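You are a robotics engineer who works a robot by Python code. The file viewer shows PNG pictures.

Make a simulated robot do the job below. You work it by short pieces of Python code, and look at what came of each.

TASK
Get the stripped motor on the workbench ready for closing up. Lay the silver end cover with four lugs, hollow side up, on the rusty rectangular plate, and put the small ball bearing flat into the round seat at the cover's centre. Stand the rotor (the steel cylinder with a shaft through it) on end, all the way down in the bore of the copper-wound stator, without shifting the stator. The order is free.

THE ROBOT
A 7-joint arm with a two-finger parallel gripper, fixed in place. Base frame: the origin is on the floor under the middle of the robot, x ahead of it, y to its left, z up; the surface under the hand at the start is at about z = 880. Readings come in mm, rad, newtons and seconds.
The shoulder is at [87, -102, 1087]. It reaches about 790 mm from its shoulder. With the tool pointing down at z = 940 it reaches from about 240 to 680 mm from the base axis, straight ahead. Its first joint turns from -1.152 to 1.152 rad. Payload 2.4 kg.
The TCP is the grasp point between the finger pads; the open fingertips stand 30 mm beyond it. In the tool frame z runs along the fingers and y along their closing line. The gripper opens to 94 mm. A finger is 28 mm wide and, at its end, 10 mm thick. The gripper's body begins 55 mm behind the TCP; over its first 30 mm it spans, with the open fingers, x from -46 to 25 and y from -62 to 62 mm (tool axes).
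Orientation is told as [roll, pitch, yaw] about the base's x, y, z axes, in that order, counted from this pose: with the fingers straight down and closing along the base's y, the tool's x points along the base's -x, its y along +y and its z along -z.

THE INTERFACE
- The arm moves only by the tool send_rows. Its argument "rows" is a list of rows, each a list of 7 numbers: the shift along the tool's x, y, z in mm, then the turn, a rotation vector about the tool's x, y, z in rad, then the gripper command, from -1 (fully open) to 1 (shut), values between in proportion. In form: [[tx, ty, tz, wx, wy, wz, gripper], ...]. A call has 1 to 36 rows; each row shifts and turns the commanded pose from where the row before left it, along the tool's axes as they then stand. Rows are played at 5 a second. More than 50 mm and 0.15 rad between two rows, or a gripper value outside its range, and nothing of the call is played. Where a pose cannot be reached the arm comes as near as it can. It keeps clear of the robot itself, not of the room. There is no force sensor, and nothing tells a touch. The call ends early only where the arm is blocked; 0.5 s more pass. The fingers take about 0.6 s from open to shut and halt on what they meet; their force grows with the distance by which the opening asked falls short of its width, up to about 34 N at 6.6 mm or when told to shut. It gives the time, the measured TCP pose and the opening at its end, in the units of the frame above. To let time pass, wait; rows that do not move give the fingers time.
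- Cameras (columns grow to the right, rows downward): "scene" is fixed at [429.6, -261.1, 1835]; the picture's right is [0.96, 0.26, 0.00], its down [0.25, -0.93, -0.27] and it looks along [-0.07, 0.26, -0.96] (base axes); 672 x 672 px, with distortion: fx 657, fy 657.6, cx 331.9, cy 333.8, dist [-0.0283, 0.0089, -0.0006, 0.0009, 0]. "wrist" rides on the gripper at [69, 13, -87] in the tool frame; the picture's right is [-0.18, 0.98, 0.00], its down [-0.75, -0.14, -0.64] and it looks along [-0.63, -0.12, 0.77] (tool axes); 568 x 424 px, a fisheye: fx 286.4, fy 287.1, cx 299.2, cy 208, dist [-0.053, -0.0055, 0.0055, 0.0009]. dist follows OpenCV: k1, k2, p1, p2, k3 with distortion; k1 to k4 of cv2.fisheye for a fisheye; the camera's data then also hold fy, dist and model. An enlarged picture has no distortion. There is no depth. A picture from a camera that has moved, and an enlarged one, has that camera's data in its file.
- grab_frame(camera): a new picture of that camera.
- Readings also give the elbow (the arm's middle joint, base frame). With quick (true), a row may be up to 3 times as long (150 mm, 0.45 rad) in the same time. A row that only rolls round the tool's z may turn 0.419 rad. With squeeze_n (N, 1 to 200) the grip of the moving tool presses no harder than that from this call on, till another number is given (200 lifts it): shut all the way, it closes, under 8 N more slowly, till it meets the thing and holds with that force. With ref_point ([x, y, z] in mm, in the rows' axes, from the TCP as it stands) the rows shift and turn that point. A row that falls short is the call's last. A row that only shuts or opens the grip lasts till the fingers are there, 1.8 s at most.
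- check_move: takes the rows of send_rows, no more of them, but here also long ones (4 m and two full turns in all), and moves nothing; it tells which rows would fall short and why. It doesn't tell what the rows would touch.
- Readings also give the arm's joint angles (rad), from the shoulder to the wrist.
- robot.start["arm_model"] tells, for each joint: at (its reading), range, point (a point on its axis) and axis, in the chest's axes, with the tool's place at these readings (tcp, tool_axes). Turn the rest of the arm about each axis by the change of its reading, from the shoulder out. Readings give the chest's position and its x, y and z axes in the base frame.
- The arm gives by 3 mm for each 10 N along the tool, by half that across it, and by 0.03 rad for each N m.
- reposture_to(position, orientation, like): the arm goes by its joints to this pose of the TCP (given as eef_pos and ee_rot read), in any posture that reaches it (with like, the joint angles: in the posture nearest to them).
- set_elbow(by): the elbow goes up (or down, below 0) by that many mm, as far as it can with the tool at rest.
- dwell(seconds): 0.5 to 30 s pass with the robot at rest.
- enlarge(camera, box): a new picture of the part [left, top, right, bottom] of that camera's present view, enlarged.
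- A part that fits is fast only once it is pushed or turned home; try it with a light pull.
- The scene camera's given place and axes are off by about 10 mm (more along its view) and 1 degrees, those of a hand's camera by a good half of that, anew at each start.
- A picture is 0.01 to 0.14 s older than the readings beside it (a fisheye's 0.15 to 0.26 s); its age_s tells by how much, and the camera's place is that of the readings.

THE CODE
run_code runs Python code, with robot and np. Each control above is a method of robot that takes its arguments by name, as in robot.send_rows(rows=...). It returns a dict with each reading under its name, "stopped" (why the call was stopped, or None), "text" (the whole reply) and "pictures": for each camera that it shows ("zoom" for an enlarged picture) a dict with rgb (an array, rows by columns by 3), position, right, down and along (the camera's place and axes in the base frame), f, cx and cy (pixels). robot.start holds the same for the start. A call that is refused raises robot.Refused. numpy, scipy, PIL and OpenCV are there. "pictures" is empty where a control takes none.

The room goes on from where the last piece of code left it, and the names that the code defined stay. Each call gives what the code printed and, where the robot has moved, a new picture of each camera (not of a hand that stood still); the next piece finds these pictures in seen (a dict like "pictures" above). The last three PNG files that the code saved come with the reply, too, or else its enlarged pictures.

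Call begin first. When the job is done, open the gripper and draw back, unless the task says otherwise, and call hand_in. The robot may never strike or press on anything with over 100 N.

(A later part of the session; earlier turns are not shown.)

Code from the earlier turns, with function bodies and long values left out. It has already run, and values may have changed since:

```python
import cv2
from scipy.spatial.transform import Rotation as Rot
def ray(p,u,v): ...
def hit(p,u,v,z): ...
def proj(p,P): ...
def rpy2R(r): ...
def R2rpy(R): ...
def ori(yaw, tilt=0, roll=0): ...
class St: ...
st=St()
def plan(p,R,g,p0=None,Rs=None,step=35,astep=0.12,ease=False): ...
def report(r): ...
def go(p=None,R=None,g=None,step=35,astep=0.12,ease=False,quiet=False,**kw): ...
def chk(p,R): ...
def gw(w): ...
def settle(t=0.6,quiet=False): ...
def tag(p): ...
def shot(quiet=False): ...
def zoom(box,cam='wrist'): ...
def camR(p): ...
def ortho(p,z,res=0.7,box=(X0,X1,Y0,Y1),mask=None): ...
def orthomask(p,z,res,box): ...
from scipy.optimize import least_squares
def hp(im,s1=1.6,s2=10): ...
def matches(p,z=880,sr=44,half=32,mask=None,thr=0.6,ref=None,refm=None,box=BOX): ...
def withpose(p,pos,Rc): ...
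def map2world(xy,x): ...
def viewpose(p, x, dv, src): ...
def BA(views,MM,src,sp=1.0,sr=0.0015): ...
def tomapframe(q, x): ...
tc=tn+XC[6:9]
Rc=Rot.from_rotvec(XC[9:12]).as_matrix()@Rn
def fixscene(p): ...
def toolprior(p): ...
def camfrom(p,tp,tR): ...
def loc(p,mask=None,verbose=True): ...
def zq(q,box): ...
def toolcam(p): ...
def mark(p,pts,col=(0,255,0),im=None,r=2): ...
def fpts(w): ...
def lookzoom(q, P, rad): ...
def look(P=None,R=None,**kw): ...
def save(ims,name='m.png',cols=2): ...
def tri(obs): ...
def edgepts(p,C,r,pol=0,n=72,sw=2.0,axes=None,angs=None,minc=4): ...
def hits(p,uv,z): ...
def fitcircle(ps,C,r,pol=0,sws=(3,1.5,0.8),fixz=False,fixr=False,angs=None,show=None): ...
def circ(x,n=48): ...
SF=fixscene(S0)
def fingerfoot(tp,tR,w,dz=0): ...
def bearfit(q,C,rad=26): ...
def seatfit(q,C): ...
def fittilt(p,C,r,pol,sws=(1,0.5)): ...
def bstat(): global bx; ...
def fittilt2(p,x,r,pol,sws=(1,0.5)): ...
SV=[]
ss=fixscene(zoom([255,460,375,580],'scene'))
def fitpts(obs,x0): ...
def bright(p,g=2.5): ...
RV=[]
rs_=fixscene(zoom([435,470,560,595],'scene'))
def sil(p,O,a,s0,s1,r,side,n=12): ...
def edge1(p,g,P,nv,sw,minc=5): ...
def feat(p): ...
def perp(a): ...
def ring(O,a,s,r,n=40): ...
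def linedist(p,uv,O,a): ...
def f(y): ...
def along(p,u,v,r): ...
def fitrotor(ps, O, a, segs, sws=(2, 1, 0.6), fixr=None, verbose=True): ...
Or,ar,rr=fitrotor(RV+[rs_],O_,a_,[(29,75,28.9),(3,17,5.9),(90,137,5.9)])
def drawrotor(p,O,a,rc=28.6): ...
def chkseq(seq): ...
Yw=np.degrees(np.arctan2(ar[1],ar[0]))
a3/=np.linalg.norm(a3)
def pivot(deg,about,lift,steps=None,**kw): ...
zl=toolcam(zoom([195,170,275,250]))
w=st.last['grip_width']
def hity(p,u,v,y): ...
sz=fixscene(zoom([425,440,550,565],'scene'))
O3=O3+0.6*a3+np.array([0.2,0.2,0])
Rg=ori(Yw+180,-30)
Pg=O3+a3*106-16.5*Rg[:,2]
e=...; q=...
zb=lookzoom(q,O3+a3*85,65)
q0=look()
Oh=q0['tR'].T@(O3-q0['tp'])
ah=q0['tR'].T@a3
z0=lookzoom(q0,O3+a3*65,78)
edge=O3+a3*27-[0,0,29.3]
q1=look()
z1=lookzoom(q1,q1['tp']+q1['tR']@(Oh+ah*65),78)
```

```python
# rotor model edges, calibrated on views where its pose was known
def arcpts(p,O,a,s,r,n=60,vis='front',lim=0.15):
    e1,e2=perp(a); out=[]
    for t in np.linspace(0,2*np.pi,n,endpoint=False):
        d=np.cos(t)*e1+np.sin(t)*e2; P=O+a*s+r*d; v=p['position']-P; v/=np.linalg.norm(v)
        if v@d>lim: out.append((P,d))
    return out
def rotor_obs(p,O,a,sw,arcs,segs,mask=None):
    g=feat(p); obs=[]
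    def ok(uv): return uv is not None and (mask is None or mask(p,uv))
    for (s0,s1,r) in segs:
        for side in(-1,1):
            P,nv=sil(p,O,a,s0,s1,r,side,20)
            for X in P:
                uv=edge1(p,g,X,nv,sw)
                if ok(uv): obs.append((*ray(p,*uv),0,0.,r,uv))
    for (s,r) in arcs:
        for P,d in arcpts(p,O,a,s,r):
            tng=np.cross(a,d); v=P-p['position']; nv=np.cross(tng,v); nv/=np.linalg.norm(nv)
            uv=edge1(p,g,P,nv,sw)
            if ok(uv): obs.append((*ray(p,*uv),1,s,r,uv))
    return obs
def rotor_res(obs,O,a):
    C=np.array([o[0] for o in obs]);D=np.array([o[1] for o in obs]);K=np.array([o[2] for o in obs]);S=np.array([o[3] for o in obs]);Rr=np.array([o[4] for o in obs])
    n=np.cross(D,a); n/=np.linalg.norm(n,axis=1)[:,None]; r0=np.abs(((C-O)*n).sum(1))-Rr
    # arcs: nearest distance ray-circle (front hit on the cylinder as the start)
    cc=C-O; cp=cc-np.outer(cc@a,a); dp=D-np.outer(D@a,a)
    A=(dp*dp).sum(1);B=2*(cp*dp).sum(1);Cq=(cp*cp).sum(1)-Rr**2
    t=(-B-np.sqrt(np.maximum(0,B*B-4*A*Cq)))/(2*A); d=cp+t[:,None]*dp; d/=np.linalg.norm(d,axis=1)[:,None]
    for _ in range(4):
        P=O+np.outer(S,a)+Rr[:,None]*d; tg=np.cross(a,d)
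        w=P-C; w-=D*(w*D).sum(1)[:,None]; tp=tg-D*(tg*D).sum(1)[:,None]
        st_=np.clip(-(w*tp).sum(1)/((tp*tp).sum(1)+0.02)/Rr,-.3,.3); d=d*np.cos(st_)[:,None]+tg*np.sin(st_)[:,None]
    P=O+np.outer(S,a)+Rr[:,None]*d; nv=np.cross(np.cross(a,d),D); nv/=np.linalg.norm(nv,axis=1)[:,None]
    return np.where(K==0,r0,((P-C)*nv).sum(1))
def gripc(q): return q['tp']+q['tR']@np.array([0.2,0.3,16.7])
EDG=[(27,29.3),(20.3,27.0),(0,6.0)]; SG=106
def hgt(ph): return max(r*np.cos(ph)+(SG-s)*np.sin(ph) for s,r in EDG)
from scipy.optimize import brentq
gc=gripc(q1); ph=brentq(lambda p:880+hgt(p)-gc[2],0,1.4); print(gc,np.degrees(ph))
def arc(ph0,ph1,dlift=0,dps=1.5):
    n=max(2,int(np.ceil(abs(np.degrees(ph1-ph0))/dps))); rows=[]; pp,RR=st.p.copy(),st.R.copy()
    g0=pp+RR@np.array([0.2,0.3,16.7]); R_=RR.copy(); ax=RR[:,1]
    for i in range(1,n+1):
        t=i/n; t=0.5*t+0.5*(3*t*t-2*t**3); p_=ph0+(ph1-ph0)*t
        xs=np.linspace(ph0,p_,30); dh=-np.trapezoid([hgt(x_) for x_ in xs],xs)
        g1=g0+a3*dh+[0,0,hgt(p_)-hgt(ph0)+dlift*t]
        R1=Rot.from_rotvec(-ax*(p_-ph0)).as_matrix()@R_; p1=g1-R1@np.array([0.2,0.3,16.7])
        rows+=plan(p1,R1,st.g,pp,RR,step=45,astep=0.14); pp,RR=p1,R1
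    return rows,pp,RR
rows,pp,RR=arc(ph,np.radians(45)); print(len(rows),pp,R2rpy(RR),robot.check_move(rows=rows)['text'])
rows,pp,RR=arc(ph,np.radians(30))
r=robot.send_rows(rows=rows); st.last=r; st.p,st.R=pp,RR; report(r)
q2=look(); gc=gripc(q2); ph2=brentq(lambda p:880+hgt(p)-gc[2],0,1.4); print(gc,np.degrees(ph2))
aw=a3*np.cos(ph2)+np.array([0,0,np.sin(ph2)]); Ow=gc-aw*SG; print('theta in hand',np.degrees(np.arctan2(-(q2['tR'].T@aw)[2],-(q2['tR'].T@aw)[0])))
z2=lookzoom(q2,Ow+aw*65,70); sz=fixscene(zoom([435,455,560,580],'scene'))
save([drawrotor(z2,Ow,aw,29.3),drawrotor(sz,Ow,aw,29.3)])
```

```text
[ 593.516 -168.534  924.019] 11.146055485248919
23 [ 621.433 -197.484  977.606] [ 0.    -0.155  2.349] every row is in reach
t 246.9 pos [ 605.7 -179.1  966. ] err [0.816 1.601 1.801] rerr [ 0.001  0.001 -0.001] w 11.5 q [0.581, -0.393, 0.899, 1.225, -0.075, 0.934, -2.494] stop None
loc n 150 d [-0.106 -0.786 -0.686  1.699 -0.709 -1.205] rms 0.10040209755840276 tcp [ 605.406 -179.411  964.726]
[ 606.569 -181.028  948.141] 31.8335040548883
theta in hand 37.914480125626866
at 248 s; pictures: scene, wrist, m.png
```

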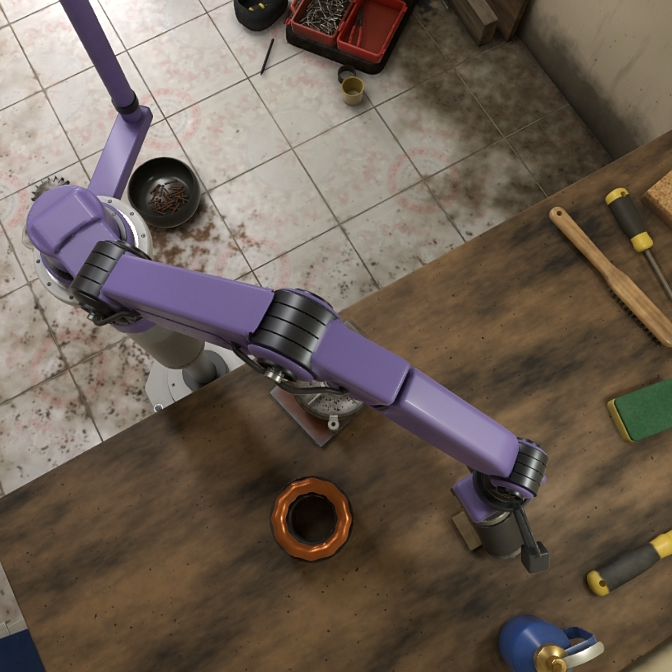

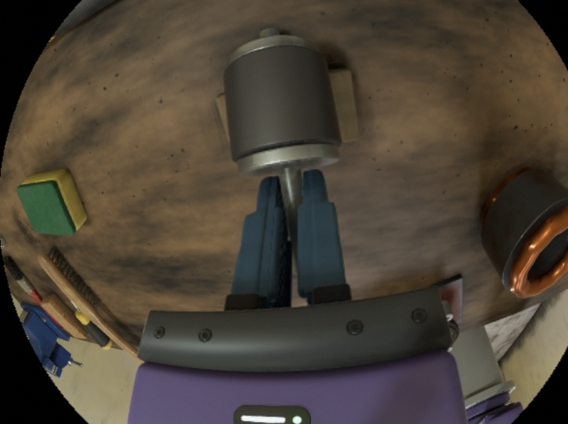

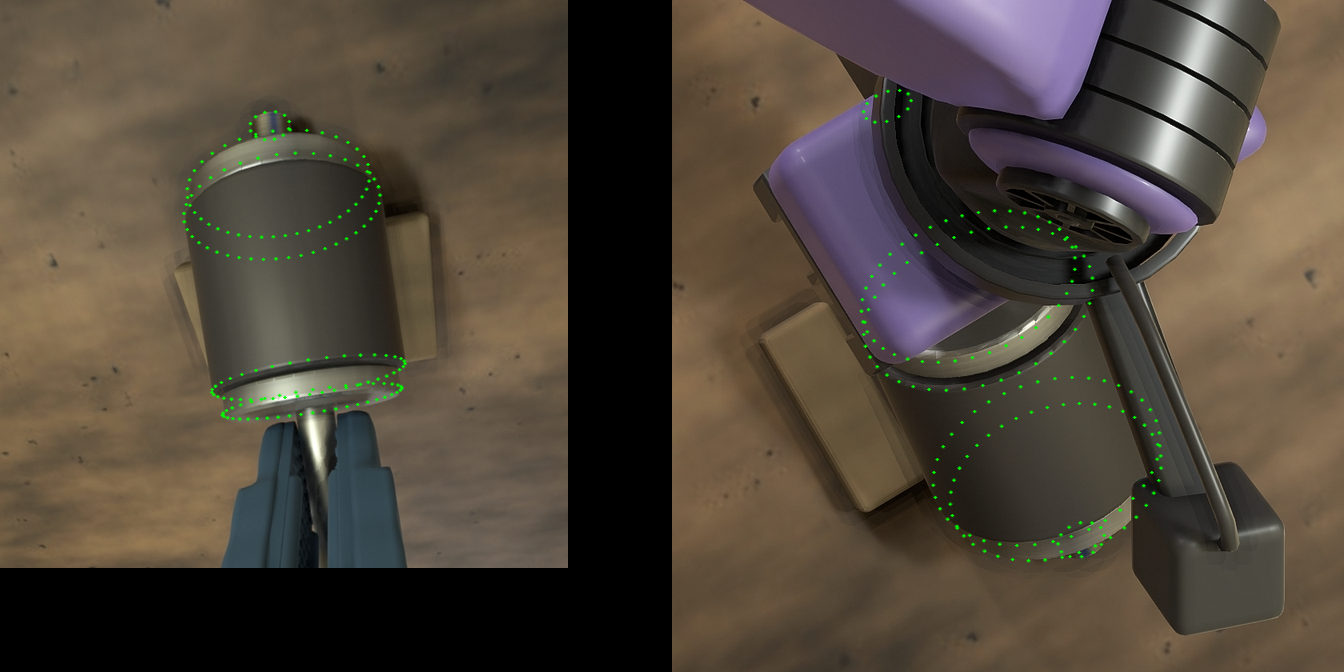

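```python
def handzoom():
    return toolcam(zoom([190,10,380,200]))
def cmp(a,b):
    # shift of the rotor's far end between two hand pictures (px), by template match
    A=cv2.cvtColor(a['rgb'],cv2.COLOR_RGB2GRAY).astype(np.float32);B=cv2.cvtColor(b['rgb'],cv2.COLOR_RGB2GRAY).astype(np.float32)
    return np.dstack([A,B,B]).astype(np.uint8)
h0=handzoom()
rows,pp,RR=arc(np.radians(30),np.radians(45),dlift=-1.0)
r=robot.send_rows(rows=rows); st.last=r; st.p,st.R=pp,RR; report(r)
q2=look(); gc=gripc(q2); print(gc,np.degrees(brentq(lambda p:880+hgt(p)-gc[2],0,1.4))); h1=handzoom()
q3=look(st.p+[0,0,4],step=1); gc=gripc(q3); print(gc); h2=handzoom(); report(st.last)
save([h0,h1,h2,cmp(h1,h2)])
```

```text
t 250.1 pos [ 621.5 -196.1  978.5] err [0.066 1.385 1.894] rerr [-0.006 -0.     0.   ] w 11.5 q [0.48, -0.192, 1.169, 0.632, 0.07, 1.473, -2.649] stop None
loc n 157 d [ 0.032 -0.151 -0.163  1.794 -0.811 -0.438] rms 0.10803228603988241 tcp [ 621.814 -196.313  977.806]
[ 619.979 -194.932  961.26 ] 46.70138006072548
loc n 158 d [-0.03  -0.526  0.07   1.435 -0.496 -1.205] rms 0.10458778616836403 tcp [ 622.256 -196.225  979.488]
[ 620.383 -194.74   962.956]
t 252.9 pos [ 622.  -195.8  978.9] err [ 0.566  1.685 -1.706] rerr [-0.001 -0.001  0.002] w 11.5 q [0.478, -0.188, 1.171, 0.62, 0.073, 1.485, -2.651] stop None
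at 253 s; pictures: scene, wrist, m.png
```

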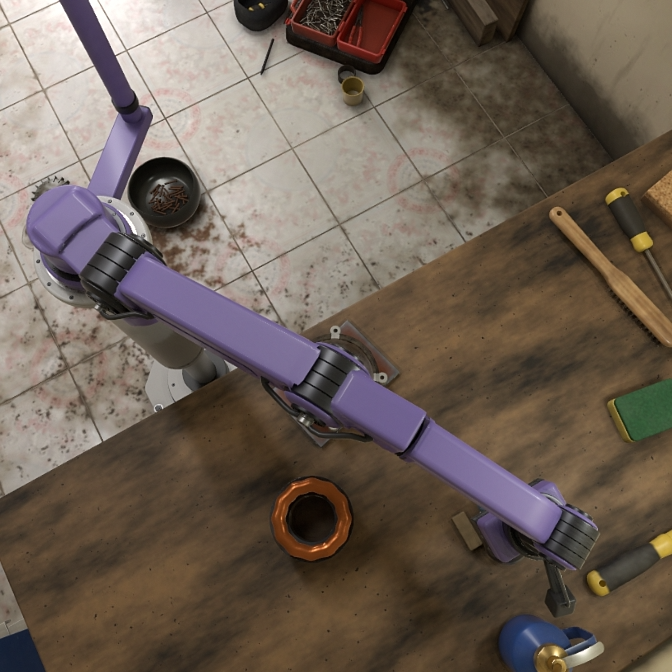

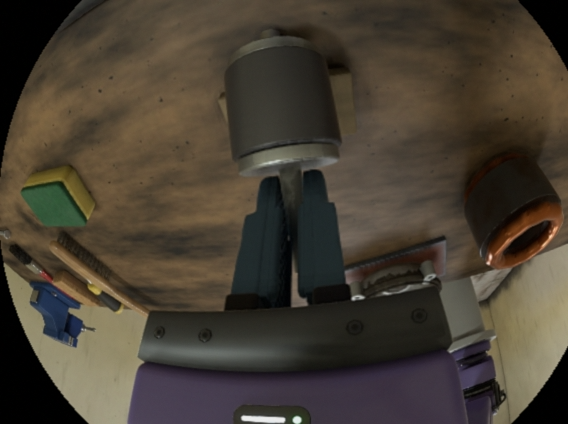

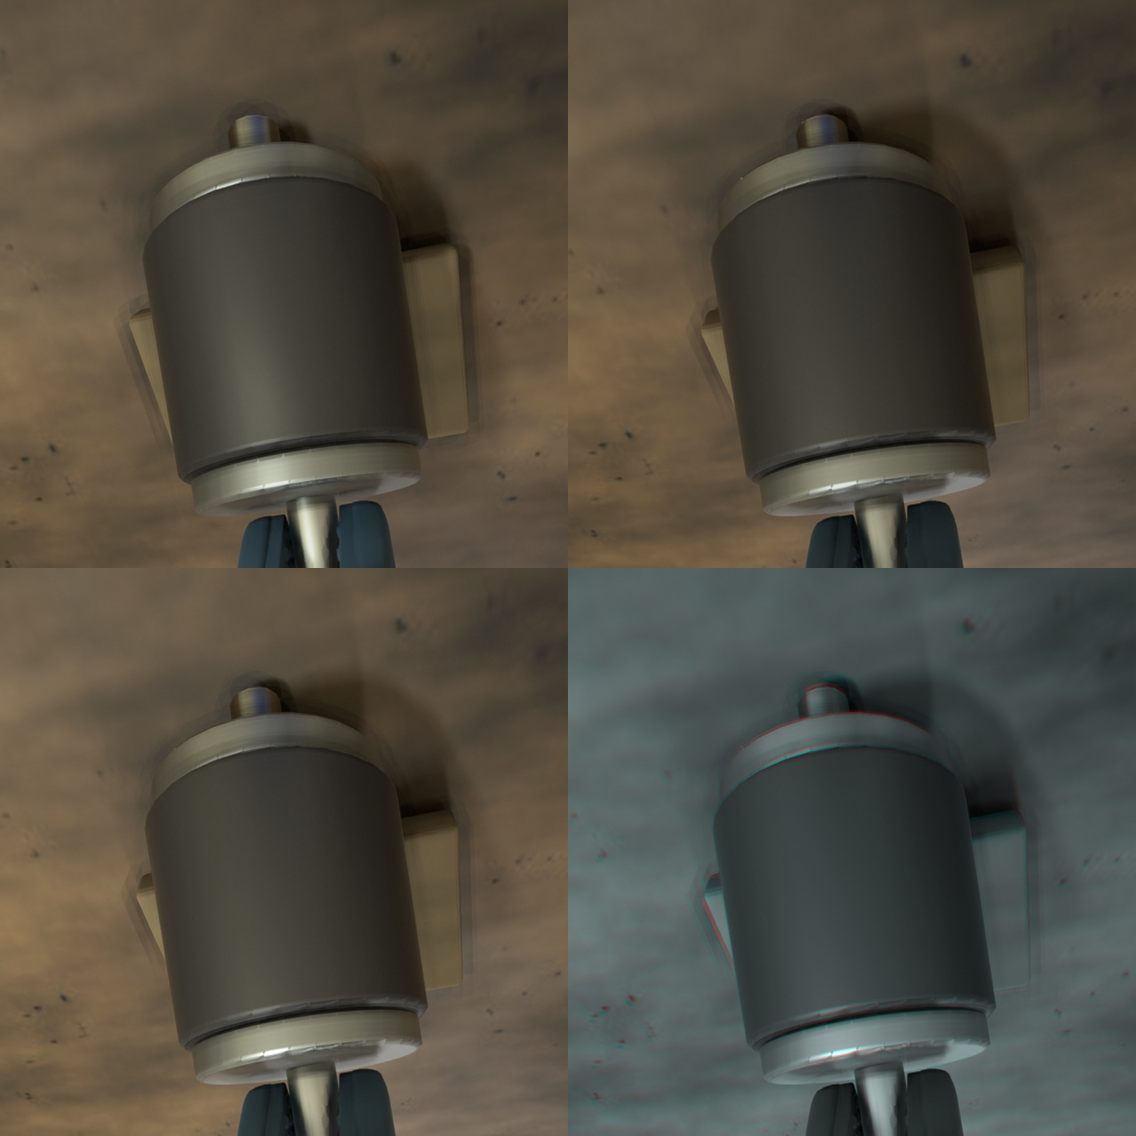

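```python
# calibrate effective arc edges on the view z0 (pose known)
SEG=[(30,74,29.3)]
zc0=withpose(z0,tc,Rc)
ARC=[(20.8,26.8),(27.5,29.3),(76.3,29.3),(84,26.8),(0.3,5.8)]
def fitpose(ps,O,a,sws=(1.5,0.8,0.5),arcs=None,prior=None,verbose=True,mask=None):
    arcs=ARC if arcs is None else arcs
    for sw in sws:
        obs=sum([rotor_obs(p,O,a,sw,arcs,SEG,mask) for p in ps],[]); e1,e2=perp(a); M=O+a*52
        def un(y):
            aa=a+y[3]*e1+y[4]*e2; aa/=np.linalg.norm(aa); return M+y[:3]-aa*52,aa
        def f(y):
            OO,aa=un(y); r=rotor_res(obs,OO,aa); r=r/np.sqrt(np.sqrt(1+(r/(sw/5))**2))
            return np.r_[r,y[:3]*0.02,y[3:]*1,prior(OO,aa) if prior else []]
        s=least_squares(f,np.zeros(5),x_scale=[1,1,1,.02,.02]); O,a=un(s.x)
    r=rotor_res(obs,O,a)
    if verbose: print('O',O,'a',a,'n',len(obs),'mad',np.median(abs(r)).round(3))
    return O,a,obs
known=[(RV[0],Or,ar),(RV[1],Or,ar),(RV[2],Or,ar),(rs_,Or,ar)]
for (s_,r_) in ARC:
    out=[]
    for p,O,a in known+[(zc0,Oh,ah)]:
        ob=rotor_obs(p,O,a,1.2,[(s_,r_)],[])
        out.append((len(ob),round(float(np.median(rotor_res(ob,O,a))),2)) if ob else None)
    print(s_,r_,out)
def handinfo(O,a): 
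    th=np.degrees(np.arctan2(-a[2],-a[0])); t=-O[0]/a[0]; print('theta',round(th,2),'ay deg',np.degrees(a[1]).round(2),'cross x=0 at s',round(t,2),(O+a*t))
O,a,ob=fitpose([zc0],Oh,ah); handinfo(O,a)
th=np.radians(37); a_0=np.array([-np.cos(th),0,-np.sin(th)]); O_0=np.array([0.2,0.3,16.7])-a_0*106
ims=[]
for h in (h0,h1,h2):
    O,a,ob=fitpose([h],O_0,a_0,sws=(2,1.2,0.8,0.5)); handinfo(O,a)
im=drawrotor(h2,O,a,29.3)
for o in ob: cv2.circle(im,(int(o[5][0]),int(o[5][1])),1,(255,0,0),-1)
save([im])
```

```text
20.8 26.8 [(17, 0.05), (19, 0.29), (13, 0.52), (18, 0.58), (20, -0.06)]
27.5 29.3 [(11, -0.59), (18, 0.75), (24, 0.73), (21, 0.54), (19, -0.72)]
76.3 29.3 [(15, -0.41), (23, -0.14), (24, -0.68), (24, -0.87), (15, -0.54)]
84 26.8 [(17, -0.59), (20, -0.49), (24, -0.03), (15, -0.53), (15, -0.88)]
0.3 5.8 [(25, 0.74), (23, 0.26), (22, 0.66), (20, 0.23), (23, -0.52)]
O [91.347  0.356 69.154] a [-0.864  0.001 -0.503] n 102 mad 0.098
theta 30.22 ay deg 0.07 cross x=0 at s 105.72 [ 0.     0.488 15.936]
O [84.205  0.554 80.301] a [-0.805 -0.003 -0.594] n 120 mad 0.09
theta 36.42 ay deg -0.16 cross x=0 at s 104.64 [ 0.     0.254 18.172]
O [84.24   0.704 79.323] a [-0.81  -0.004 -0.587] n 124 mad 0.074
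theta 35.92 ay deg -0.21 cross x=0 at s 104.02 [ 0.     0.322 18.296]
O [83.357  0.664 80.59 ] a [-0.802 -0.004 -0.597] n 123 mad 0.081
theta 36.66 ay deg -0.2 cross x=0 at s 103.91 [ 0.     0.3   18.546]
at 253 s; pictures: m.png
```

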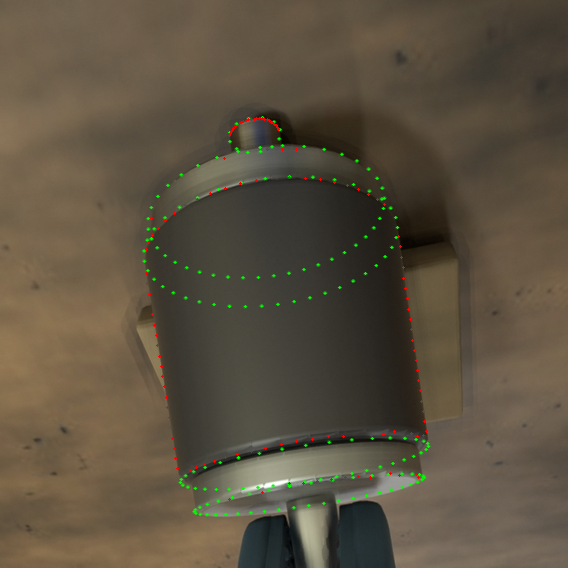

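```python
Oh,ah=O.copy(),a.copy()
def lowest(Ow,aw):
    d=np.array([0,0,-1.])+aw*aw[2]; n=np.linalg.norm(d); d=d/n if n>1e-6 else d*0
    pts=[Ow+aw*s+r*d for s,r in [(27.3,29.3),(20.5,27),(0,6)]]; k=int(np.argmin([p[2] for p in pts])); return pts[k],k,[round(p[2],1) for p in pts]
Ow=q3['tp']+q3['tR']@Oh; aw=q3['tR']@ah; print(Ow,aw,np.degrees(np.arcsin(aw[2])),lowest(Ow,aw))
def rollpath(keys,p0,R_,dz=0,dstep=2.5):
    # keys: (dphi,psi) in degrees from now ; rolling on lowest point
    ph=[0];ps=[0]
    for k in keys: ph.append(k[0]);ps.append(k[1])
    Ls=np.r_[0,np.cumsum(np.hypot(np.diff(ph)*2,np.diff(ps)))]; n=int(np.ceil(Ls[-1]/dstep))
    a0=R_@ah; lat=np.cross(a0,[0,0,1.]); lat/=np.linalg.norm(lat)
    poses=[];p,R=p0.copy(),R_.copy()
    for i in range(1,n*5+1):
        t=i/(n*5); t=0.5*t+0.5*(3*t*t-2*t**3); l=t*Ls[-1]
        dp,s=np.radians(np.interp(l,Ls,ph)),np.radians(np.interp(l,Ls,ps))
        R1=Rot.from_rotvec(lat*dp).as_matrix()@Rot.from_rotvec(a0*s).as_matrix()@R_
        c=lowest(p+R@Oh,R@ah)[0]; p=c+R1@R.T@(p-c); R=R1
        if i%5==0: poses.append((p+[0,0,dz*min(1,i/15)],R))
    return poses
def torows(poses):
    rows=[];pp,RR=st.p,st.R
    for p,R in poses: rows+=plan(p,R,st.g,pp,RR,step=45,astep=0.14); pp,RR=p,R
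    return rows
for sg in (1,-1):
    P=rollpath([(2,sg*20),(5,sg*45),(10,sg*75),(14,sg*90)],st.p,st.R,dstep=3)
    print(sg,'end wrist',P[-1][0]-198*P[-1][1][:,2],len(P))
    if (P[-1][0]-198*P[-1][1][:,2])[1]<-200: PP=P; SGN=sg
spout=np.array([np.array([717,-349,z]) for z in(900,950,1000)]+[np.array([717,-349,0])+t*np.array([-97,-71,0])+[0,0,z] for t in np.linspace(0,1,8) for z in (1020,1050,1075)])
for p,R in PP[::3]+[PP[-1]]:
    cam=p+R@tc; wr=p-198*R[:,2]; body=np.array([p+R@[x_,y_,z_] for x_ in(-46,25) for y_ in(-62,62) for z_ in(-55,-120)])
    print('tcp',p,'cam',cam,'d spout',np.linalg.norm(spout-cam,axis=1).min().round(),np.linalg.norm(spout[:,None]-body,axis=2).min().round(),'body minz',body[:,2].min().round(),'wrist',wr,np.hypot(*wr[:2]).round(),'tip',p+R@Oh)
print(robot.check_move(rows=torows(PP))['text'])
```

```text
[ 670.997 -246.424  887.032] [-0.49   0.501  0.713] 45.5108856441244 (array([ 647.468, -222.398,  882.735]), 1, [np.float64(886.0), np.float64(882.7), np.float64(882.8)])
1 end wrist [ 719.298  -35.005 1087.588] 32
-1 end wrist [ 456.76  -292.427 1088.061] 32
tcp [ 620.792 -198.486  980.707] cam [ 678.968 -292.188 1062.193] d spout 69.0 129.0 body minz 1030.0 wrist [ 639.397 -223.612 1176.223] 677.0 tip [ 669.554 -248.295  888.052]
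tcp [ 619.769 -200.857  981.324] cam [ 666.576 -303.482 1059.309] d spout 67.0 129.0 body minz 1025.0 wrist [ 626.865 -238.773 1175.53 ] 671.0 tip [ 669.027 -248.87   887.985]
tcp [ 618.458 -203.662  981.955] cam [ 649.802 -316.102 1053.921] d spout 66.0 132.0 body minz 1018.0 wrist [ 609.503 -256.398 1172.592] 661.0 tip [ 668.462 -249.498  887.921]
tcp [ 616.944 -206.808  982.55 ] cam [ 629.635 -328.01  1045.426] d spout 69.0 122.0 body minz 1010.0 wrist [ 588.253 -274.183 1166.511] 649.0 tip [ 667.807 -250.235  887.837]
tcp [ 615.313 -210.003  983.014] cam [ 607.272 -337.097 1033.873] d spout 76.0 113.0 body minz 1001.0 wrist [ 564.224 -289.546 1156.988] 634.0 tip [ 667.094 -251.043  887.735]
tcp [ 613.654 -212.962  983.287] cam [ 584.213 -341.774 1019.962] d spout 84.0 108.0 body minz 991.0 wrist [ 538.921 -300.35  1144.477] 617.0 tip [ 666.353 -251.886  887.624]
tcp [ 612.604 -215.938  983.793] cam [ 563.137 -342.03  1005.194] d spout 98.0 105.0 body minz 982.0 wrist [ 515.833 -306.625 1130.814] 600.0 tip [ 665.645 -252.728  887.476]
tcp [ 611.706 -218.353  984.13 ] cam [ 544.244 -337.552  990.809] d spout 116.0 107.0 body minz 975.0 wrist [ 494.689 -307.175 1116.877] 582.0 tip [ 664.964 -253.532  887.333]
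tcp [ 611.125 -220.27   984.434] cam [ 528.81  -329.763  978.128] d spout 135.0 108.0 body minz 969.0 wrist [ 477.152 -303.343 1104.243] 565.0 tip [ 664.348 -254.26   887.194]
tcp [ 611.61  -222.406  985.297] cam [ 518.536 -321.799  969.093] d spout 150.0 107.0 body minz 967.0 wrist [ 466.166 -299.064 1095.631] 554.0 tip [ 663.881 -254.868  887.023]
tcp [ 612.083 -223.926  985.943] cam [ 511.481 -314.19   962.792] d spout 162.0 108.0 body minz 966.0 wrist [ 458.56  -293.964 1089.526] 545.0 tip [ 663.518 -255.335  886.889]
tcp [ 612.218 -224.296  986.106] cam [ 509.818 -312.061  961.291] d spout 165.0 108.0 body minz 966.0 wrist [ 456.76  -292.427 1088.061] 542.0 tip [ 663.425 -255.453  886.855]
every row is in reach
at 253 s; pictures: scene, wrist
```

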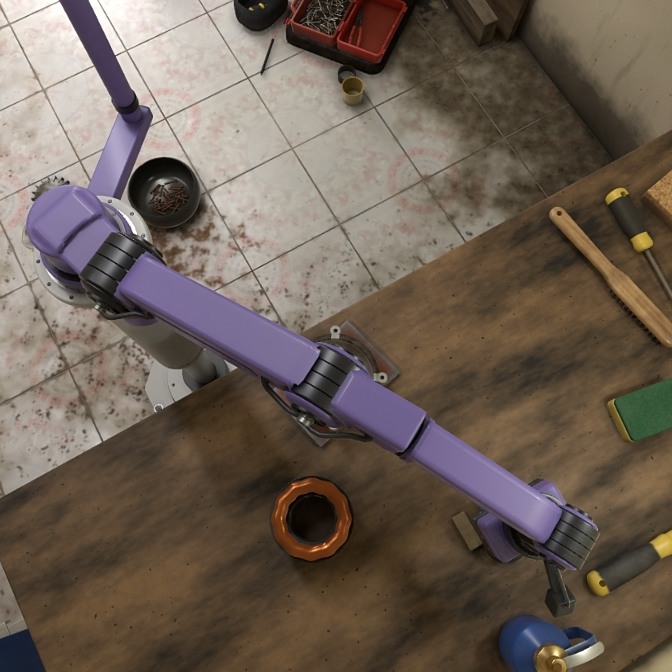

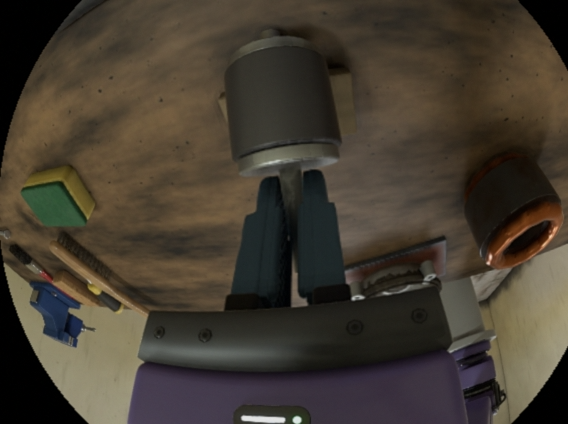

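```python
def lowest(Ow,aw):
    d=np.array([0,0,-1.])+aw*aw[2]; n=np.linalg.norm(d); d=d/n if n>1e-6 else d*0
    pts=[Ow+aw*s+r*d for s,r in [(20.3,28.8),(0,6)]]; k=int(np.argmin([p[2] for p in pts])); return pts[k],k,[round(float(p[2]),1) for p in pts]
def spinpath(keys,dz=0,dstep=2.5):
    p0,R_=st.p.copy(),st.R.copy()
    ph=[0]+[k[0] for k in keys]; ps=[0]+[k[1] for k in keys]
    Ls=np.r_[0,np.cumsum(np.hypot(np.diff(ph)*2,np.diff(ps)))]; n=int(np.ceil(Ls[-1]/dstep))
    a0=R_@ah; lat=np.cross(a0,[0,0,1.]); lat/=np.linalg.norm(lat)
    poses=[];p,R=p0.copy(),R_.copy(); dprev=0
    for i in range(1,n+1):
        t=i/n; t=0.4*t+0.6*(3*t*t-2*t**3); l=t*Ls[-1]
        dp,s=np.radians(np.interp(l,Ls,ph)),np.radians(np.interp(l,Ls,ps))
        R1=Rot.from_rotvec(lat*dp).as_matrix()@Rot.from_rotvec(a0*s).as_matrix()@R_
        Ow=p+R@Oh; c=lowest(Ow,R@ah)[0]; Ow=c+Rot.from_rotvec(lat*(dp-dprev)).as_matrix()@(Ow-c); dprev=dp
        p=Ow-R1@Oh; R=R1
        poses.append((p+[0,0,dz*min(1,i/2)],R))
    return poses
def play(poses):
    rows=torows(poses); t=robot.check_move(rows=rows)['text']
    assert 'every row' in t,t
    r=robot.send_rows(rows=rows); st.last=r
    if r['stopped']: print('STOPPED',r['text'])
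    st.p,st.R=poses[-1][0].copy(),poses[-1][1].copy(); report(r)
def inhand(q=None):
    global Oh,ah
    h=handzoom(); O,a,ob=fitpose([h],Oh,ah,sws=(2,1.2,0.8,0.5),verbose=False); handinfo(O,a); Oh,ah=O,a
    if q is not None:
        Ow=q['tp']+q['tR']@O; aw=q['tR']@a; print('tip',Ow,'axis',aw,'elev',np.degrees(np.arcsin(aw[2])).round(2),'low',lowest(Ow,aw)[2])
    return drawrotor(h,O,a,29.3)
print(SGN)
play(spinpath([(3,SGN*20),(7,SGN*45)],dz=-2.0))
q=look(); im=inhand(q); save([im])
```

```text
-1
t 256.9 pos [ 620.1 -211.5  982.5] err [-0.045 -0.145  0.811] rerr [-0.017 -0.007  0.001] w 11.5 q [0.66, -0.206, 0.956, 1.175, 0.717, 1.002, -2.634] stop None
loc n 74 d [ 0.179  0.152 -0.577  0.431  0.578  0.233] rms 0.12979367620531487 tcp [ 620.626 -211.092  982.53 ]
theta 36.78 ay deg -0.11 cross x=0 at s 103.75 [ 0.     0.372 18.913]
tip [ 671.967 -248.848  885.526] axis [-0.434  0.445  0.783] elev 51.58 low [883.5, 881.8]
at 258 s; pictures: scene, wrist, m.png
```

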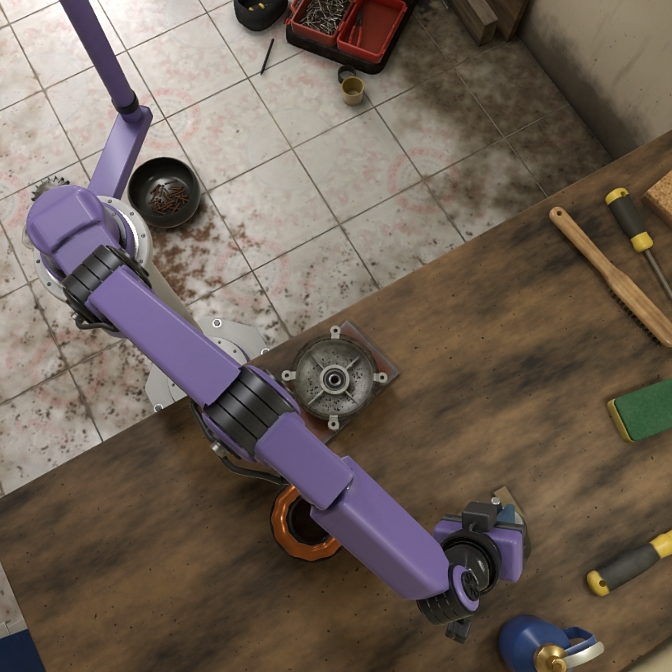

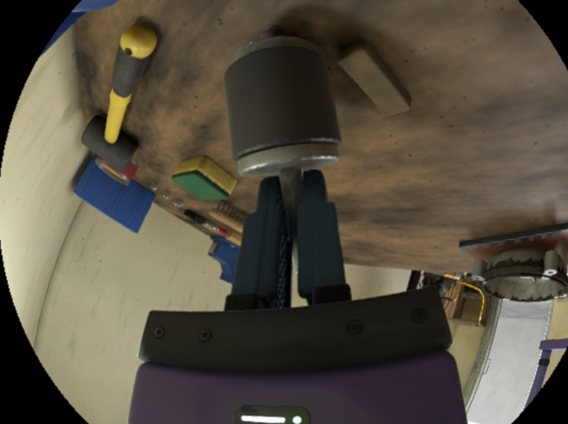

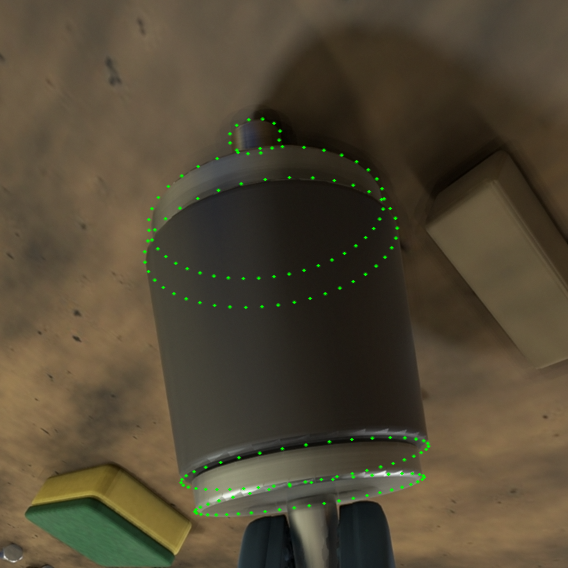

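```python
play(spinpath([(5,SGN*25),(10,SGN*45)],dz=1.0))
q=look(); im=inhand(q)
q=look(st.p+[0,0,7],step=1.5); report(st.last); im2=inhand(q)
save([im,im2])
```

```text
t 262.1 pos [ 623.2 -220.1  987.2] err [0.01  1.026 1.131] rerr [-0.008 -0.001 -0.001] w 11.5 q [0.707, -0.201, 0.86, 1.632, 1.679, 0.761, -2.939] stop None
loc n 74 d [ 0.51  -0.547 -0.9    0.021 -0.421 -0.407] rms 0.1275729439944286 tcp [ 623.734 -220.415  986.214]
theta 36.81 ay deg -0.11 cross x=0 at s 103.73 [ 0.     0.408 18.805]
tip [ 671.721 -248.212  884.346] axis [-0.326  0.336  0.884] elev 62.1 low [888.8, 881.5]
loc n 75 d [ 0.999 -0.399 -0.059 -0.073 -0.614  0.001] rms 0.11966639953756593 tcp [ 624.468 -219.834  991.222]
t 265.3 pos [ 623.7 -219.3  992.4] err [ 0.51   1.826 -0.669] rerr [-0.     0.004  0.001] w 11.5 q [0.707, -0.201, 0.85, 1.627, 1.653, 0.761, -2.904] stop None
theta 36.74 ay deg -0.09 cross x=0 at s 103.68 [ 0.     0.482 18.916]
tip [ 671.83  -246.88   888.853] axis [-0.321  0.33   0.888] elev 62.59 low [893.6, 886.1]
at 265 s; pictures: scene, wrist, m.png
```

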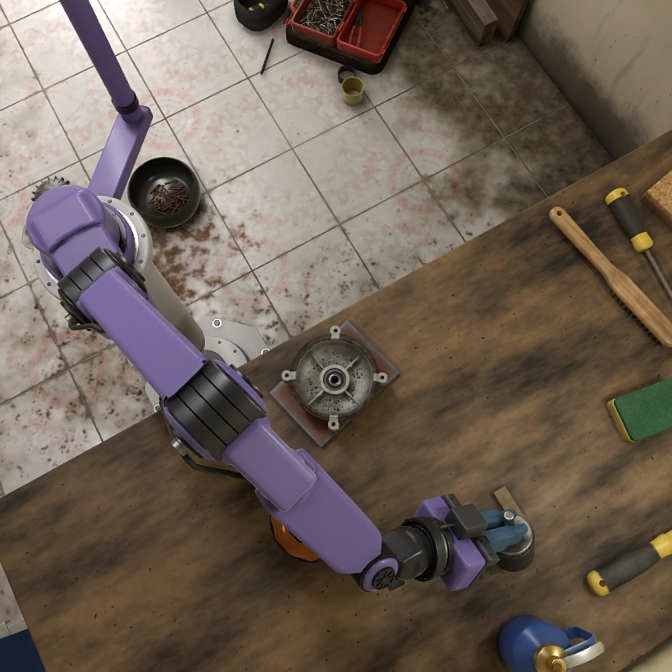

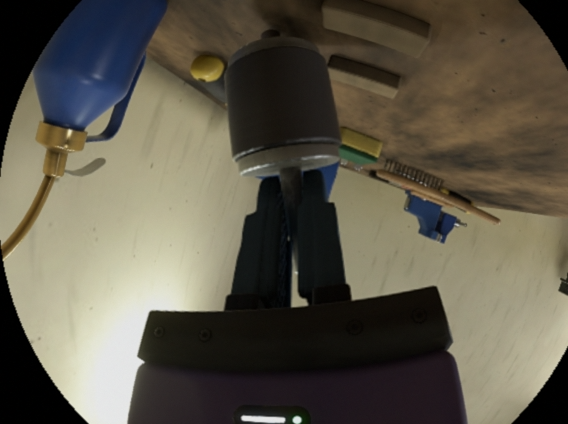

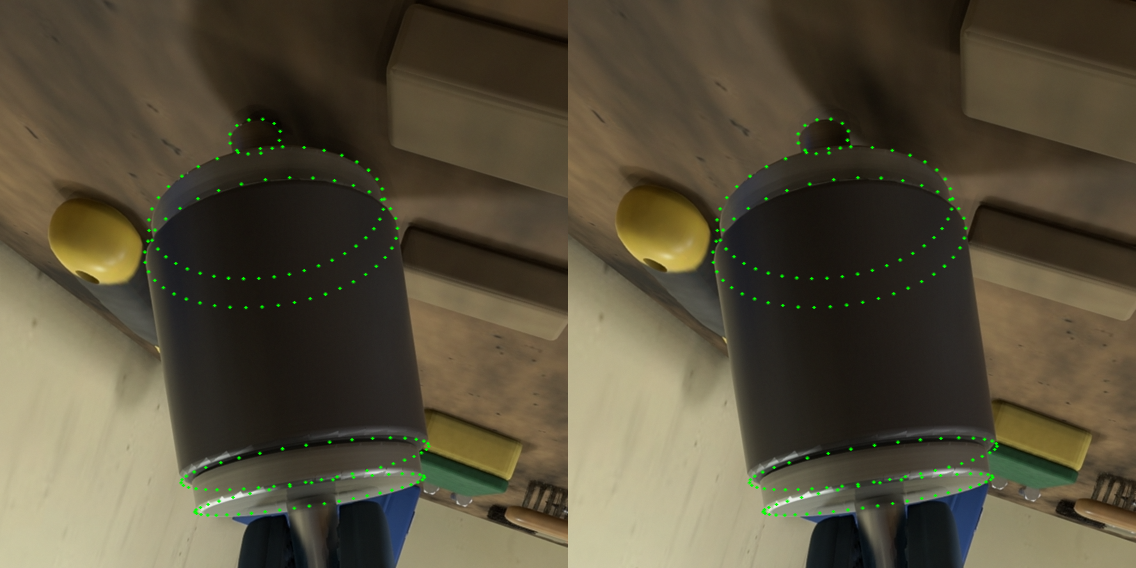

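```python
def upright(R):
    a=R@ah; v=np.cross(a,[0,0,1.]); n=np.linalg.norm(v)
    return Rot.from_rotvec(v/n*np.arcsin(n)).as_matrix()@R
Rv=upright(st.R); print(np.degrees(R2rpy(Rv)))
gcl=Oh+ah*104; g0=st.p+st.R@gcl
P1=g0+[0,0,45]-Rv@gcl
chkseq([(st.p+[0,0,15],st.R),(P1,Rv),(P1+[0,0,70],Rv),([540,-200,1105],Rv),([385,-280,1105],Rv),([385,-280,995],Rv)])
go(st.p+[0,0,15],step=4,quiet=True)
go(P1,Rv,ease=True,astep=0.04)
q=look(); im=inhand(q); save([im])
```

```text
[ -0.153 -53.256  44.68 ]
7 every row is in reach
t 270.3 pos [ 626.4 -225.4 1039.4] err [-0.383 -0.614  0.314] rerr [-0.001 -0.002  0.004] w 11.5 q [0.689, -0.141, 0.883, 1.276, 1.107, 1.054, -1.958] stop None
loc n 85 d [ 0.917  0.683 -0.761 -0.052 -0.706 -1.122] rms 0.11012722932538482 tcp [ 626.854 -224.766 1038.359]
theta 36.72 ay deg -0.34 cross x=0 at s 103.66 [ 0.     0.119 19.152]
tip [ 637.871 -213.751  923.276] axis [-0.001 -0.002  1.   ] elev 89.89 low [943.5, 923.3]
at 271 s; pictures: scene, wrist, m.png
```

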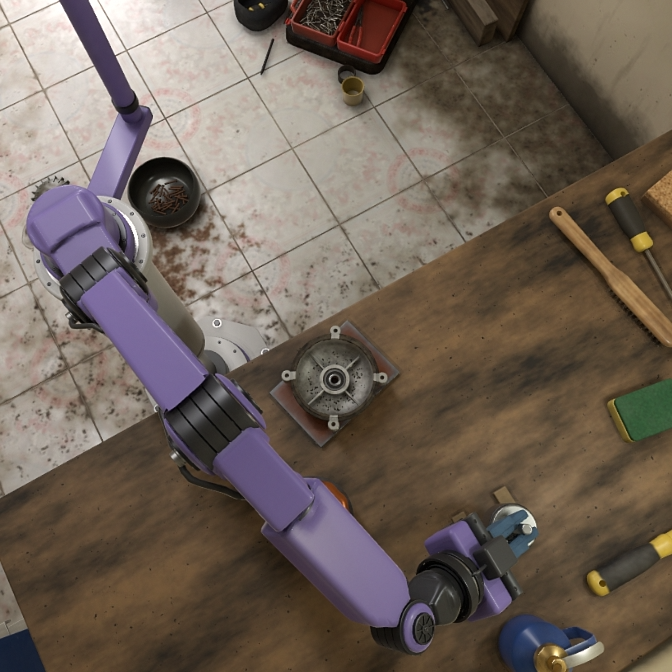

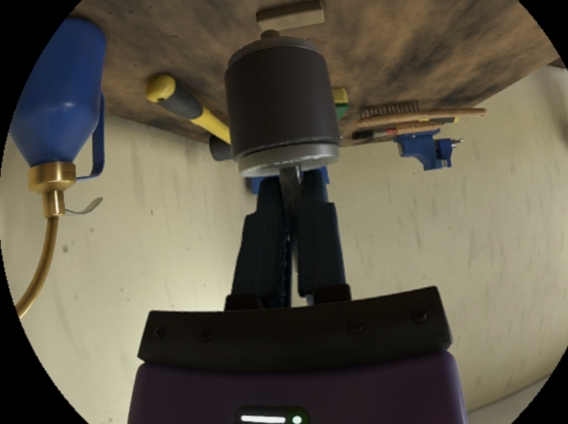

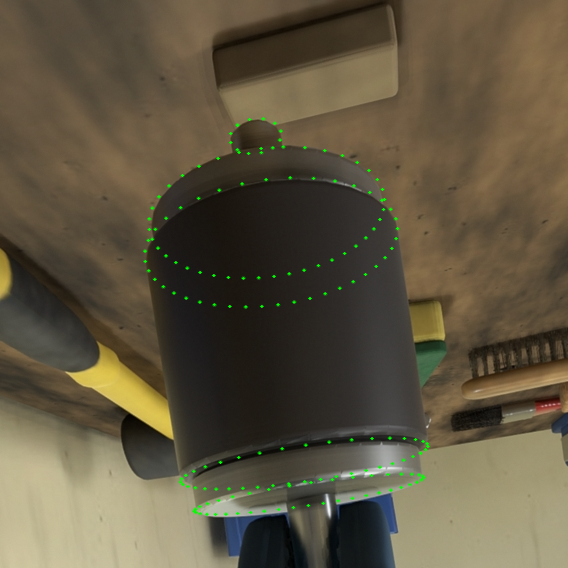

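```python
def scenezoom(P,rad):
    uv=proj(SF,[P])[0]; h=rad*657/np.linalg.norm(SF['position']-P)
    return fixscene(zoom([uv[0]-h,uv[1]-h,uv[0]+h,uv[1]+h],'scene'))
Ow=q['tp']+q['tR']@Oh; aw=q['tR']@ah
s1=scenezoom(Ow+aw*75,55); im1=drawrotor(s1,Ow,aw,29.3); rec=[(q,s1)]
go(st.p+[-15,5,65],ease=True,step=12,quiet=True)
q=look([520,-190,1104],step=15); im=inhand(q)
Ow=q['tp']+q['tR']@Oh; aw=q['tR']@ah
s2=scenezoom(Ow+aw*75,55); rec.append((q,s2))
save([im1,drawrotor(s2,Ow,aw,29.3)])
```

```text
loc n 119 d [ 0.405 -0.281 -0.816 -0.323 -0.264 -0.797] rms 0.10322088917534462 tcp [ 519.913 -188.892 1102.351]
theta 36.89 ay deg -0.07 cross x=0 at s 103.84 [ 0.     0.512 18.644]
tip [ 530.816 -177.971  987.39 ] axis [-0.006 -0.001  1.   ] elev 89.67 low [1007.5, 987.4]
at 277 s; pictures: scene, wrist, m.png
```

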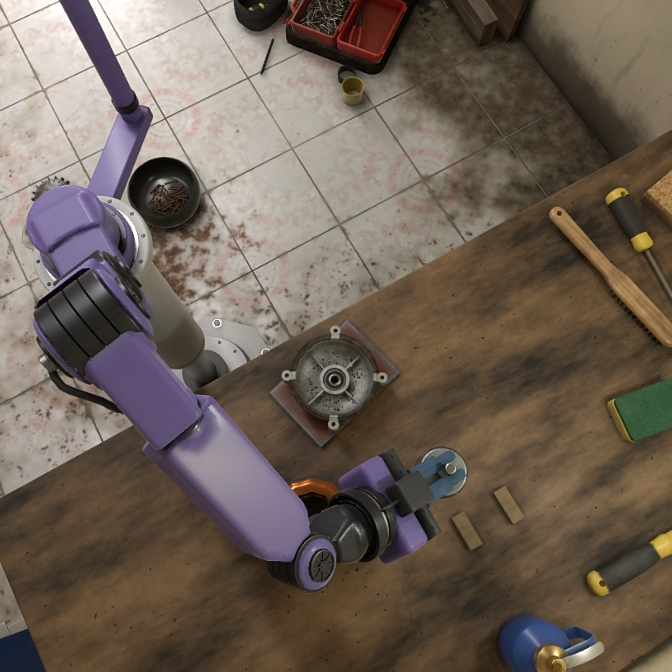

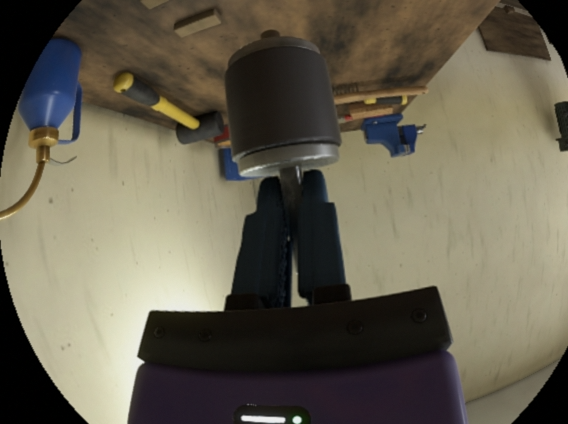

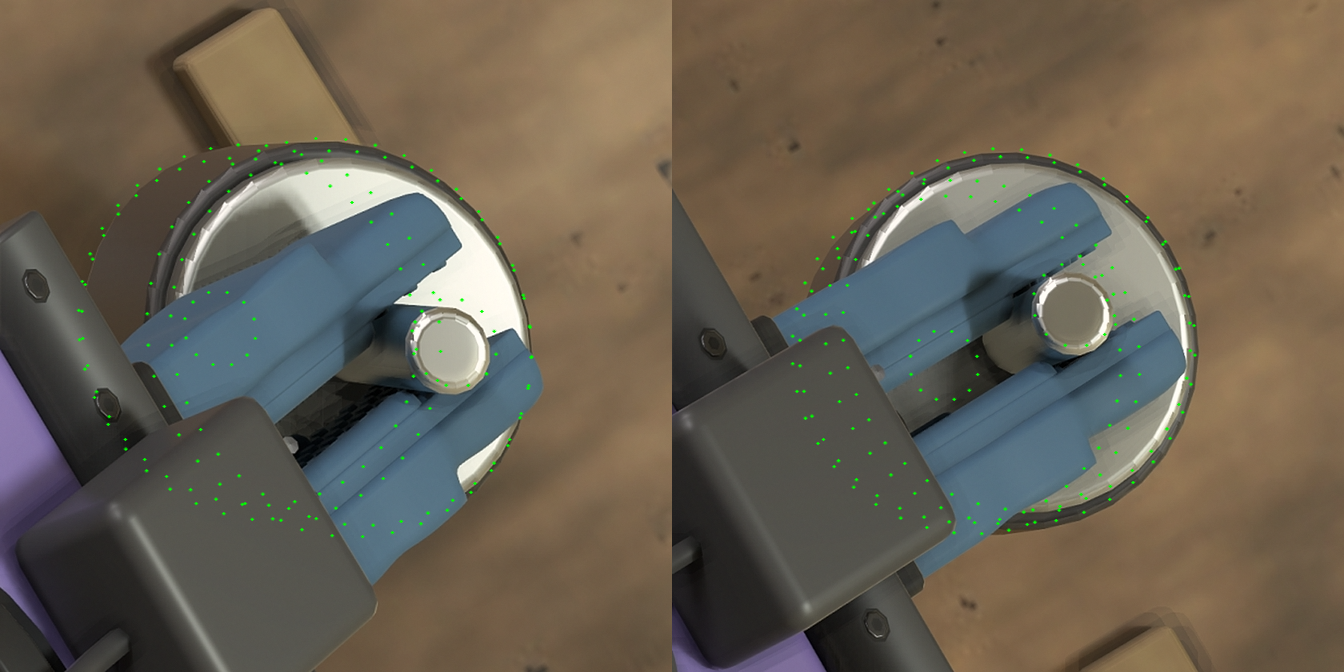

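```python
def gam(p):
    q=dict(p); q['rgb']=np.clip(255*(p['rgb'].astype(float)/110)**0.7,0,255).astype(np.uint8); return q
res_=[]
ims=[]
for p in (ss,SV[0],SV[1]):
    g=gam(p); im=g['rgb'].copy()
    for zz,col in ((946.5,(0,255,0)),(896.5,(255,0,0))):
        E=edgepts(g,[396.3,-268.7,zz],30,0,n=90,sw=1.5,minc=6); H=hits(p,E,zz)
        ang=np.degrees(np.arctan2(H[:,1]+268.7,H[:,0]-396.3)); rad=np.hypot(H[:,0]-396.3,H[:,1]+268.7)
        print(zz,' '.join(f'{a:.0f}:{r:.1f}' for a,r in zip(ang,rad)))
        for u,v in E: cv2.circle(im,(int(round(u)),int(round(v))),1,col,-1)
    ims.append(im)
save(ims,cols=3)
```

```text
946.5 -0:29.7 4:29.7 8:29.6 12:29.6 16:29.6 20:29.7 24:29.7 28:29.6 32:29.7 36:29.7 40:29.7 44:29.7 48:29.6 52:29.6 56:29.5 60:29.5 64:29.4 68:29.5 72:29.4 76:29.2 80:29.2 84:29.0 88:28.9 92:28.8 108:29.7 112:31.1 116:31.1 120:30.9 124:30.8 128:30.9 136:31.1 140:30.5 144:30.1 148:30.1 152:30.0 156:29.9 160:30.5 164:31.0 168:29.9 172:29.9 176:29.8 -180:29.9 -176:29.8 -172:29.8 -168:31.1 -164:30.7 -160:31.3 -156:31.3 -152:31.1 -148:29.8 -144:29.8 -140:29.8 -136:29.8 -132:29.8 -128:29.8 -124:29.7 -120:29.8 -116:29.7 -112:29.8 -108:29.8 -104:29.8 -100:29.7 -96:29.8 -92:29.7 -88:29.7 -84:29.8 -80:29.7 -76:29.7 -72:29.7 -68:29.7 -64:29.7 -60:29.7 -56:29.7 -52:29.7 -48:29.6 -44:29.7 -40:29.7 -36:29.6 -32:29.6 -28:29.6 -24:29.6 -20:29.6 -16:29.5 -12:29.4 -8:29.4 -4:29.6
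896.5 -0:29.6 4:29.5 8:29.5 12:29.5 16:29.5 20:29.5 24:29.6 28:29.5 32:29.6 36:29.6 40:29.7 44:29.7 48:29.8 52:29.8 56:29.8 60:29.9 64:29.9 68:30.0 72:30.0 76:30.0 80:30.0 84:29.9 88:30.0 92:29.9 96:30.0 100:30.0 104:30.1 108:30.0 112:30.0 116:30.0 120:30.1 124:30.0 128:30.0 132:30.0 136:29.9 140:29.9 144:29.9 148:30.0 152:30.0 156:29.9 160:29.9 164:29.9 168:29.9 172:29.9 176:29.8 -180:29.8 -176:29.7 -172:29.8 -168:29.8 -164:29.8 -160:29.7 -156:29.8 -152:29.7 -148:29.7 -144:29.6 -140:29.6 -136:29.7 -132:29.6 -128:29.7 -124:29.5 -120:29.7 -116:29.6 -112:30.7 -108:29.6 -104:29.6 -100:30.8 -96:30.7 -92:30.7 -88:30.6 -72:31.3 -68:31.2 -64:31.1 -60:30.9 -56:30.8 -52:30.6 -48:30.5 -44:30.4 -40:30.3 -36:30.2 -32:30.1 -28:30.0 -24:30.0 -20:29.7 -16:29.6 -12:29.5 -8:29.6 -4:29.6
946.5 0:30.1 4:30.2 8:30.2 12:30.3 16:30.4 20:30.4 24:30.3 28:30.4 32:30.4 36:30.4 40:30.5 44:30.6 48:30.5 52:30.6 56:30.6 60:30.6 64:30.6 68:30.7 76:30.8 80:30.9 84:30.9 92:29.2 96:29.7 100:30.0 104:30.4 108:30.2 112:30.3 116:30.3 120:30.2 124:30.0 128:30.0 132:30.1 136:29.9 140:29.9 144:29.8 148:29.8 152:29.8 156:29.7 160:29.6 164:29.5 168:29.4 172:29.3 176:29.2 180:29.2 -176:28.7 -168:30.7 -164:29.5 -160:29.6 -156:29.4 -152:29.2 -148:29.3 -144:29.5 -140:29.6 -136:30.0 -132:30.7 -128:28.9 -124:28.9 -120:28.7 -116:28.7 -112:28.7 -108:28.7 -104:28.7 -100:28.7 -92:28.8 -88:28.9 -84:28.9 -80:29.0 -76:29.0 -72:29.0 -68:29.0 -64:29.0 -60:29.1 -56:29.1 -52:29.2 -48:29.3 -44:29.3 -40:29.3 -32:29.5 -20:29.7 -16:29.8 -12:30.0 -8:30.1 -4:30.2
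896.5 0:30.0 12:30.4 16:30.3 20:30.4 24:30.4 28:30.4 32:30.5 36:30.6 40:30.6 44:30.5 48:30.6 52:30.7 56:30.6 60:30.6 64:30.8 68:30.6 72:30.7 76:30.4 80:30.7 84:30.7 88:30.5 92:30.3 96:30.2 100:29.6 104:29.5 108:29.1 112:28.8 124:31.0 128:31.3 144:30.7 148:30.5 152:30.5 156:30.7 168:28.8 176:29.0 -172:28.9 -168:28.9 -164:29.0 -160:28.9 -156:28.9 -152:28.9 -148:28.9 -144:28.9 -140:28.8 -136:28.8 -132:28.8 -128:28.9 -120:28.9 -112:29.9 -108:31.0 -92:28.7 -88:28.8 -84:29.0 -8:30.0 -4:30.2
946.5 -0:30.2 4:30.1 8:30.1 12:30.1 16:30.1 20:30.0 24:30.0 28:29.9 32:30.0 36:30.1 40:30.1 44:30.0 52:31.1 56:31.1 60:31.2 64:31.2 68:30.0 72:29.9 76:29.3 80:28.9 100:28.9 104:29.2 108:29.3 112:29.3 116:28.9 128:28.8 132:29.3 136:30.0 140:30.6 144:30.9 148:30.9 152:30.7 156:30.8 160:30.9 168:30.8 172:30.2 176:29.6 180:29.8 -176:29.8 -172:30.2 -168:30.4 -164:30.6 -160:30.2 -156:30.2 -152:30.4 -148:30.3 -144:30.5 -140:29.4 -136:29.4 -132:29.4 -128:29.4 -124:29.5 -120:29.5 -116:29.5 -112:29.6 -108:29.5 -104:29.5 -100:29.6 -96:29.7 -92:29.5 -88:29.5 -84:29.8 -80:29.7 -76:29.8 -72:29.7 -68:29.9 -64:29.7 -60:29.9 -56:30.0 -52:30.0 -48:29.9 -44:30.1 -40:29.8 -32:30.0 -28:30.1 -24:29.9 -20:30.1 -16:30.1 -12:30.1 -8:30.0 -4:30.1
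896.5 -0:29.4 28:31.3 32:31.1 36:29.2 68:30.5 72:29.3 76:28.8 88:31.1 92:31.1 96:31.3 104:29.3 108:29.9 120:30.9 124:30.2 128:31.1 140:29.0 144:29.6 148:30.6 160:29.7 -168:29.5 -160:29.3 -156:29.1 -152:29.1 -148:29.3 -144:29.5 -140:29.3 -136:29.2 -132:29.5 -128:29.5 -96:29.7 -92:29.7 -88:29.7 -84:29.6 -80:29.5 -76:30.1 -72:29.8 -68:29.8 -64:29.9 -60:29.7 -56:29.6 -52:29.8 -48:29.9 -44:30.1 -40:30.1 -36:30.2 -32:30.2 -28:30.3 -24:30.3 -20:30.4 -16:30.1 -12:30.2 -8:31.1 -4:28.8
at 277 s; pictures: none, as the robot has not moved
```

```python
BC=np.array([396.2,-268.65])
Rv=upright(st.R)
def tcp_for(tip,R=None): return np.array(tip,float)-(st.R if R is None else R)@Oh
chkseq([(tcp_for([*BC,990],Rv),Rv),(tcp_for([*BC,880],Rv),Rv)])
go(tcp_for([*BC,992],Rv),Rv,ease=True,step=15,quiet=True)
q=look(tcp_for([*BC,960]),step=6); report(st.last); im=inhand(q)
Ow=q['tp']+q['tR']@Oh; aw=q['tR']@ah
s3=scenezoom(np.r_[BC,980],62)
save([im,drawrotor(s3,Ow,aw,29.3)])
```

```text
3 every row is in reach
loc n 103 d [-0.065 -0.124 -0.529  0.58  -0.168  0.589] rms 0.1058318342825309 tcp [ 385.947 -278.088 1074.49 ]
t 283.4 pos [ 386.4 -277.6 1075.4] err [0.475 1.867 0.371] rerr [-0.005 -0.001 -0.002] w 11.5 q [0.923, 0.049, 0.415, 1.993, 0.998, 1.21, -2.367] stop None
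theta 36.44 ay deg 0.13 cross x=0 at s 103.55 [ 0.     0.507 19.619]
tip [ 396.609 -267.966  959.147] axis [0.002 0.012 1.   ] elev 89.33 low [979.1, 959.1]
at 283 s; pictures: scene, wrist, m.png
```

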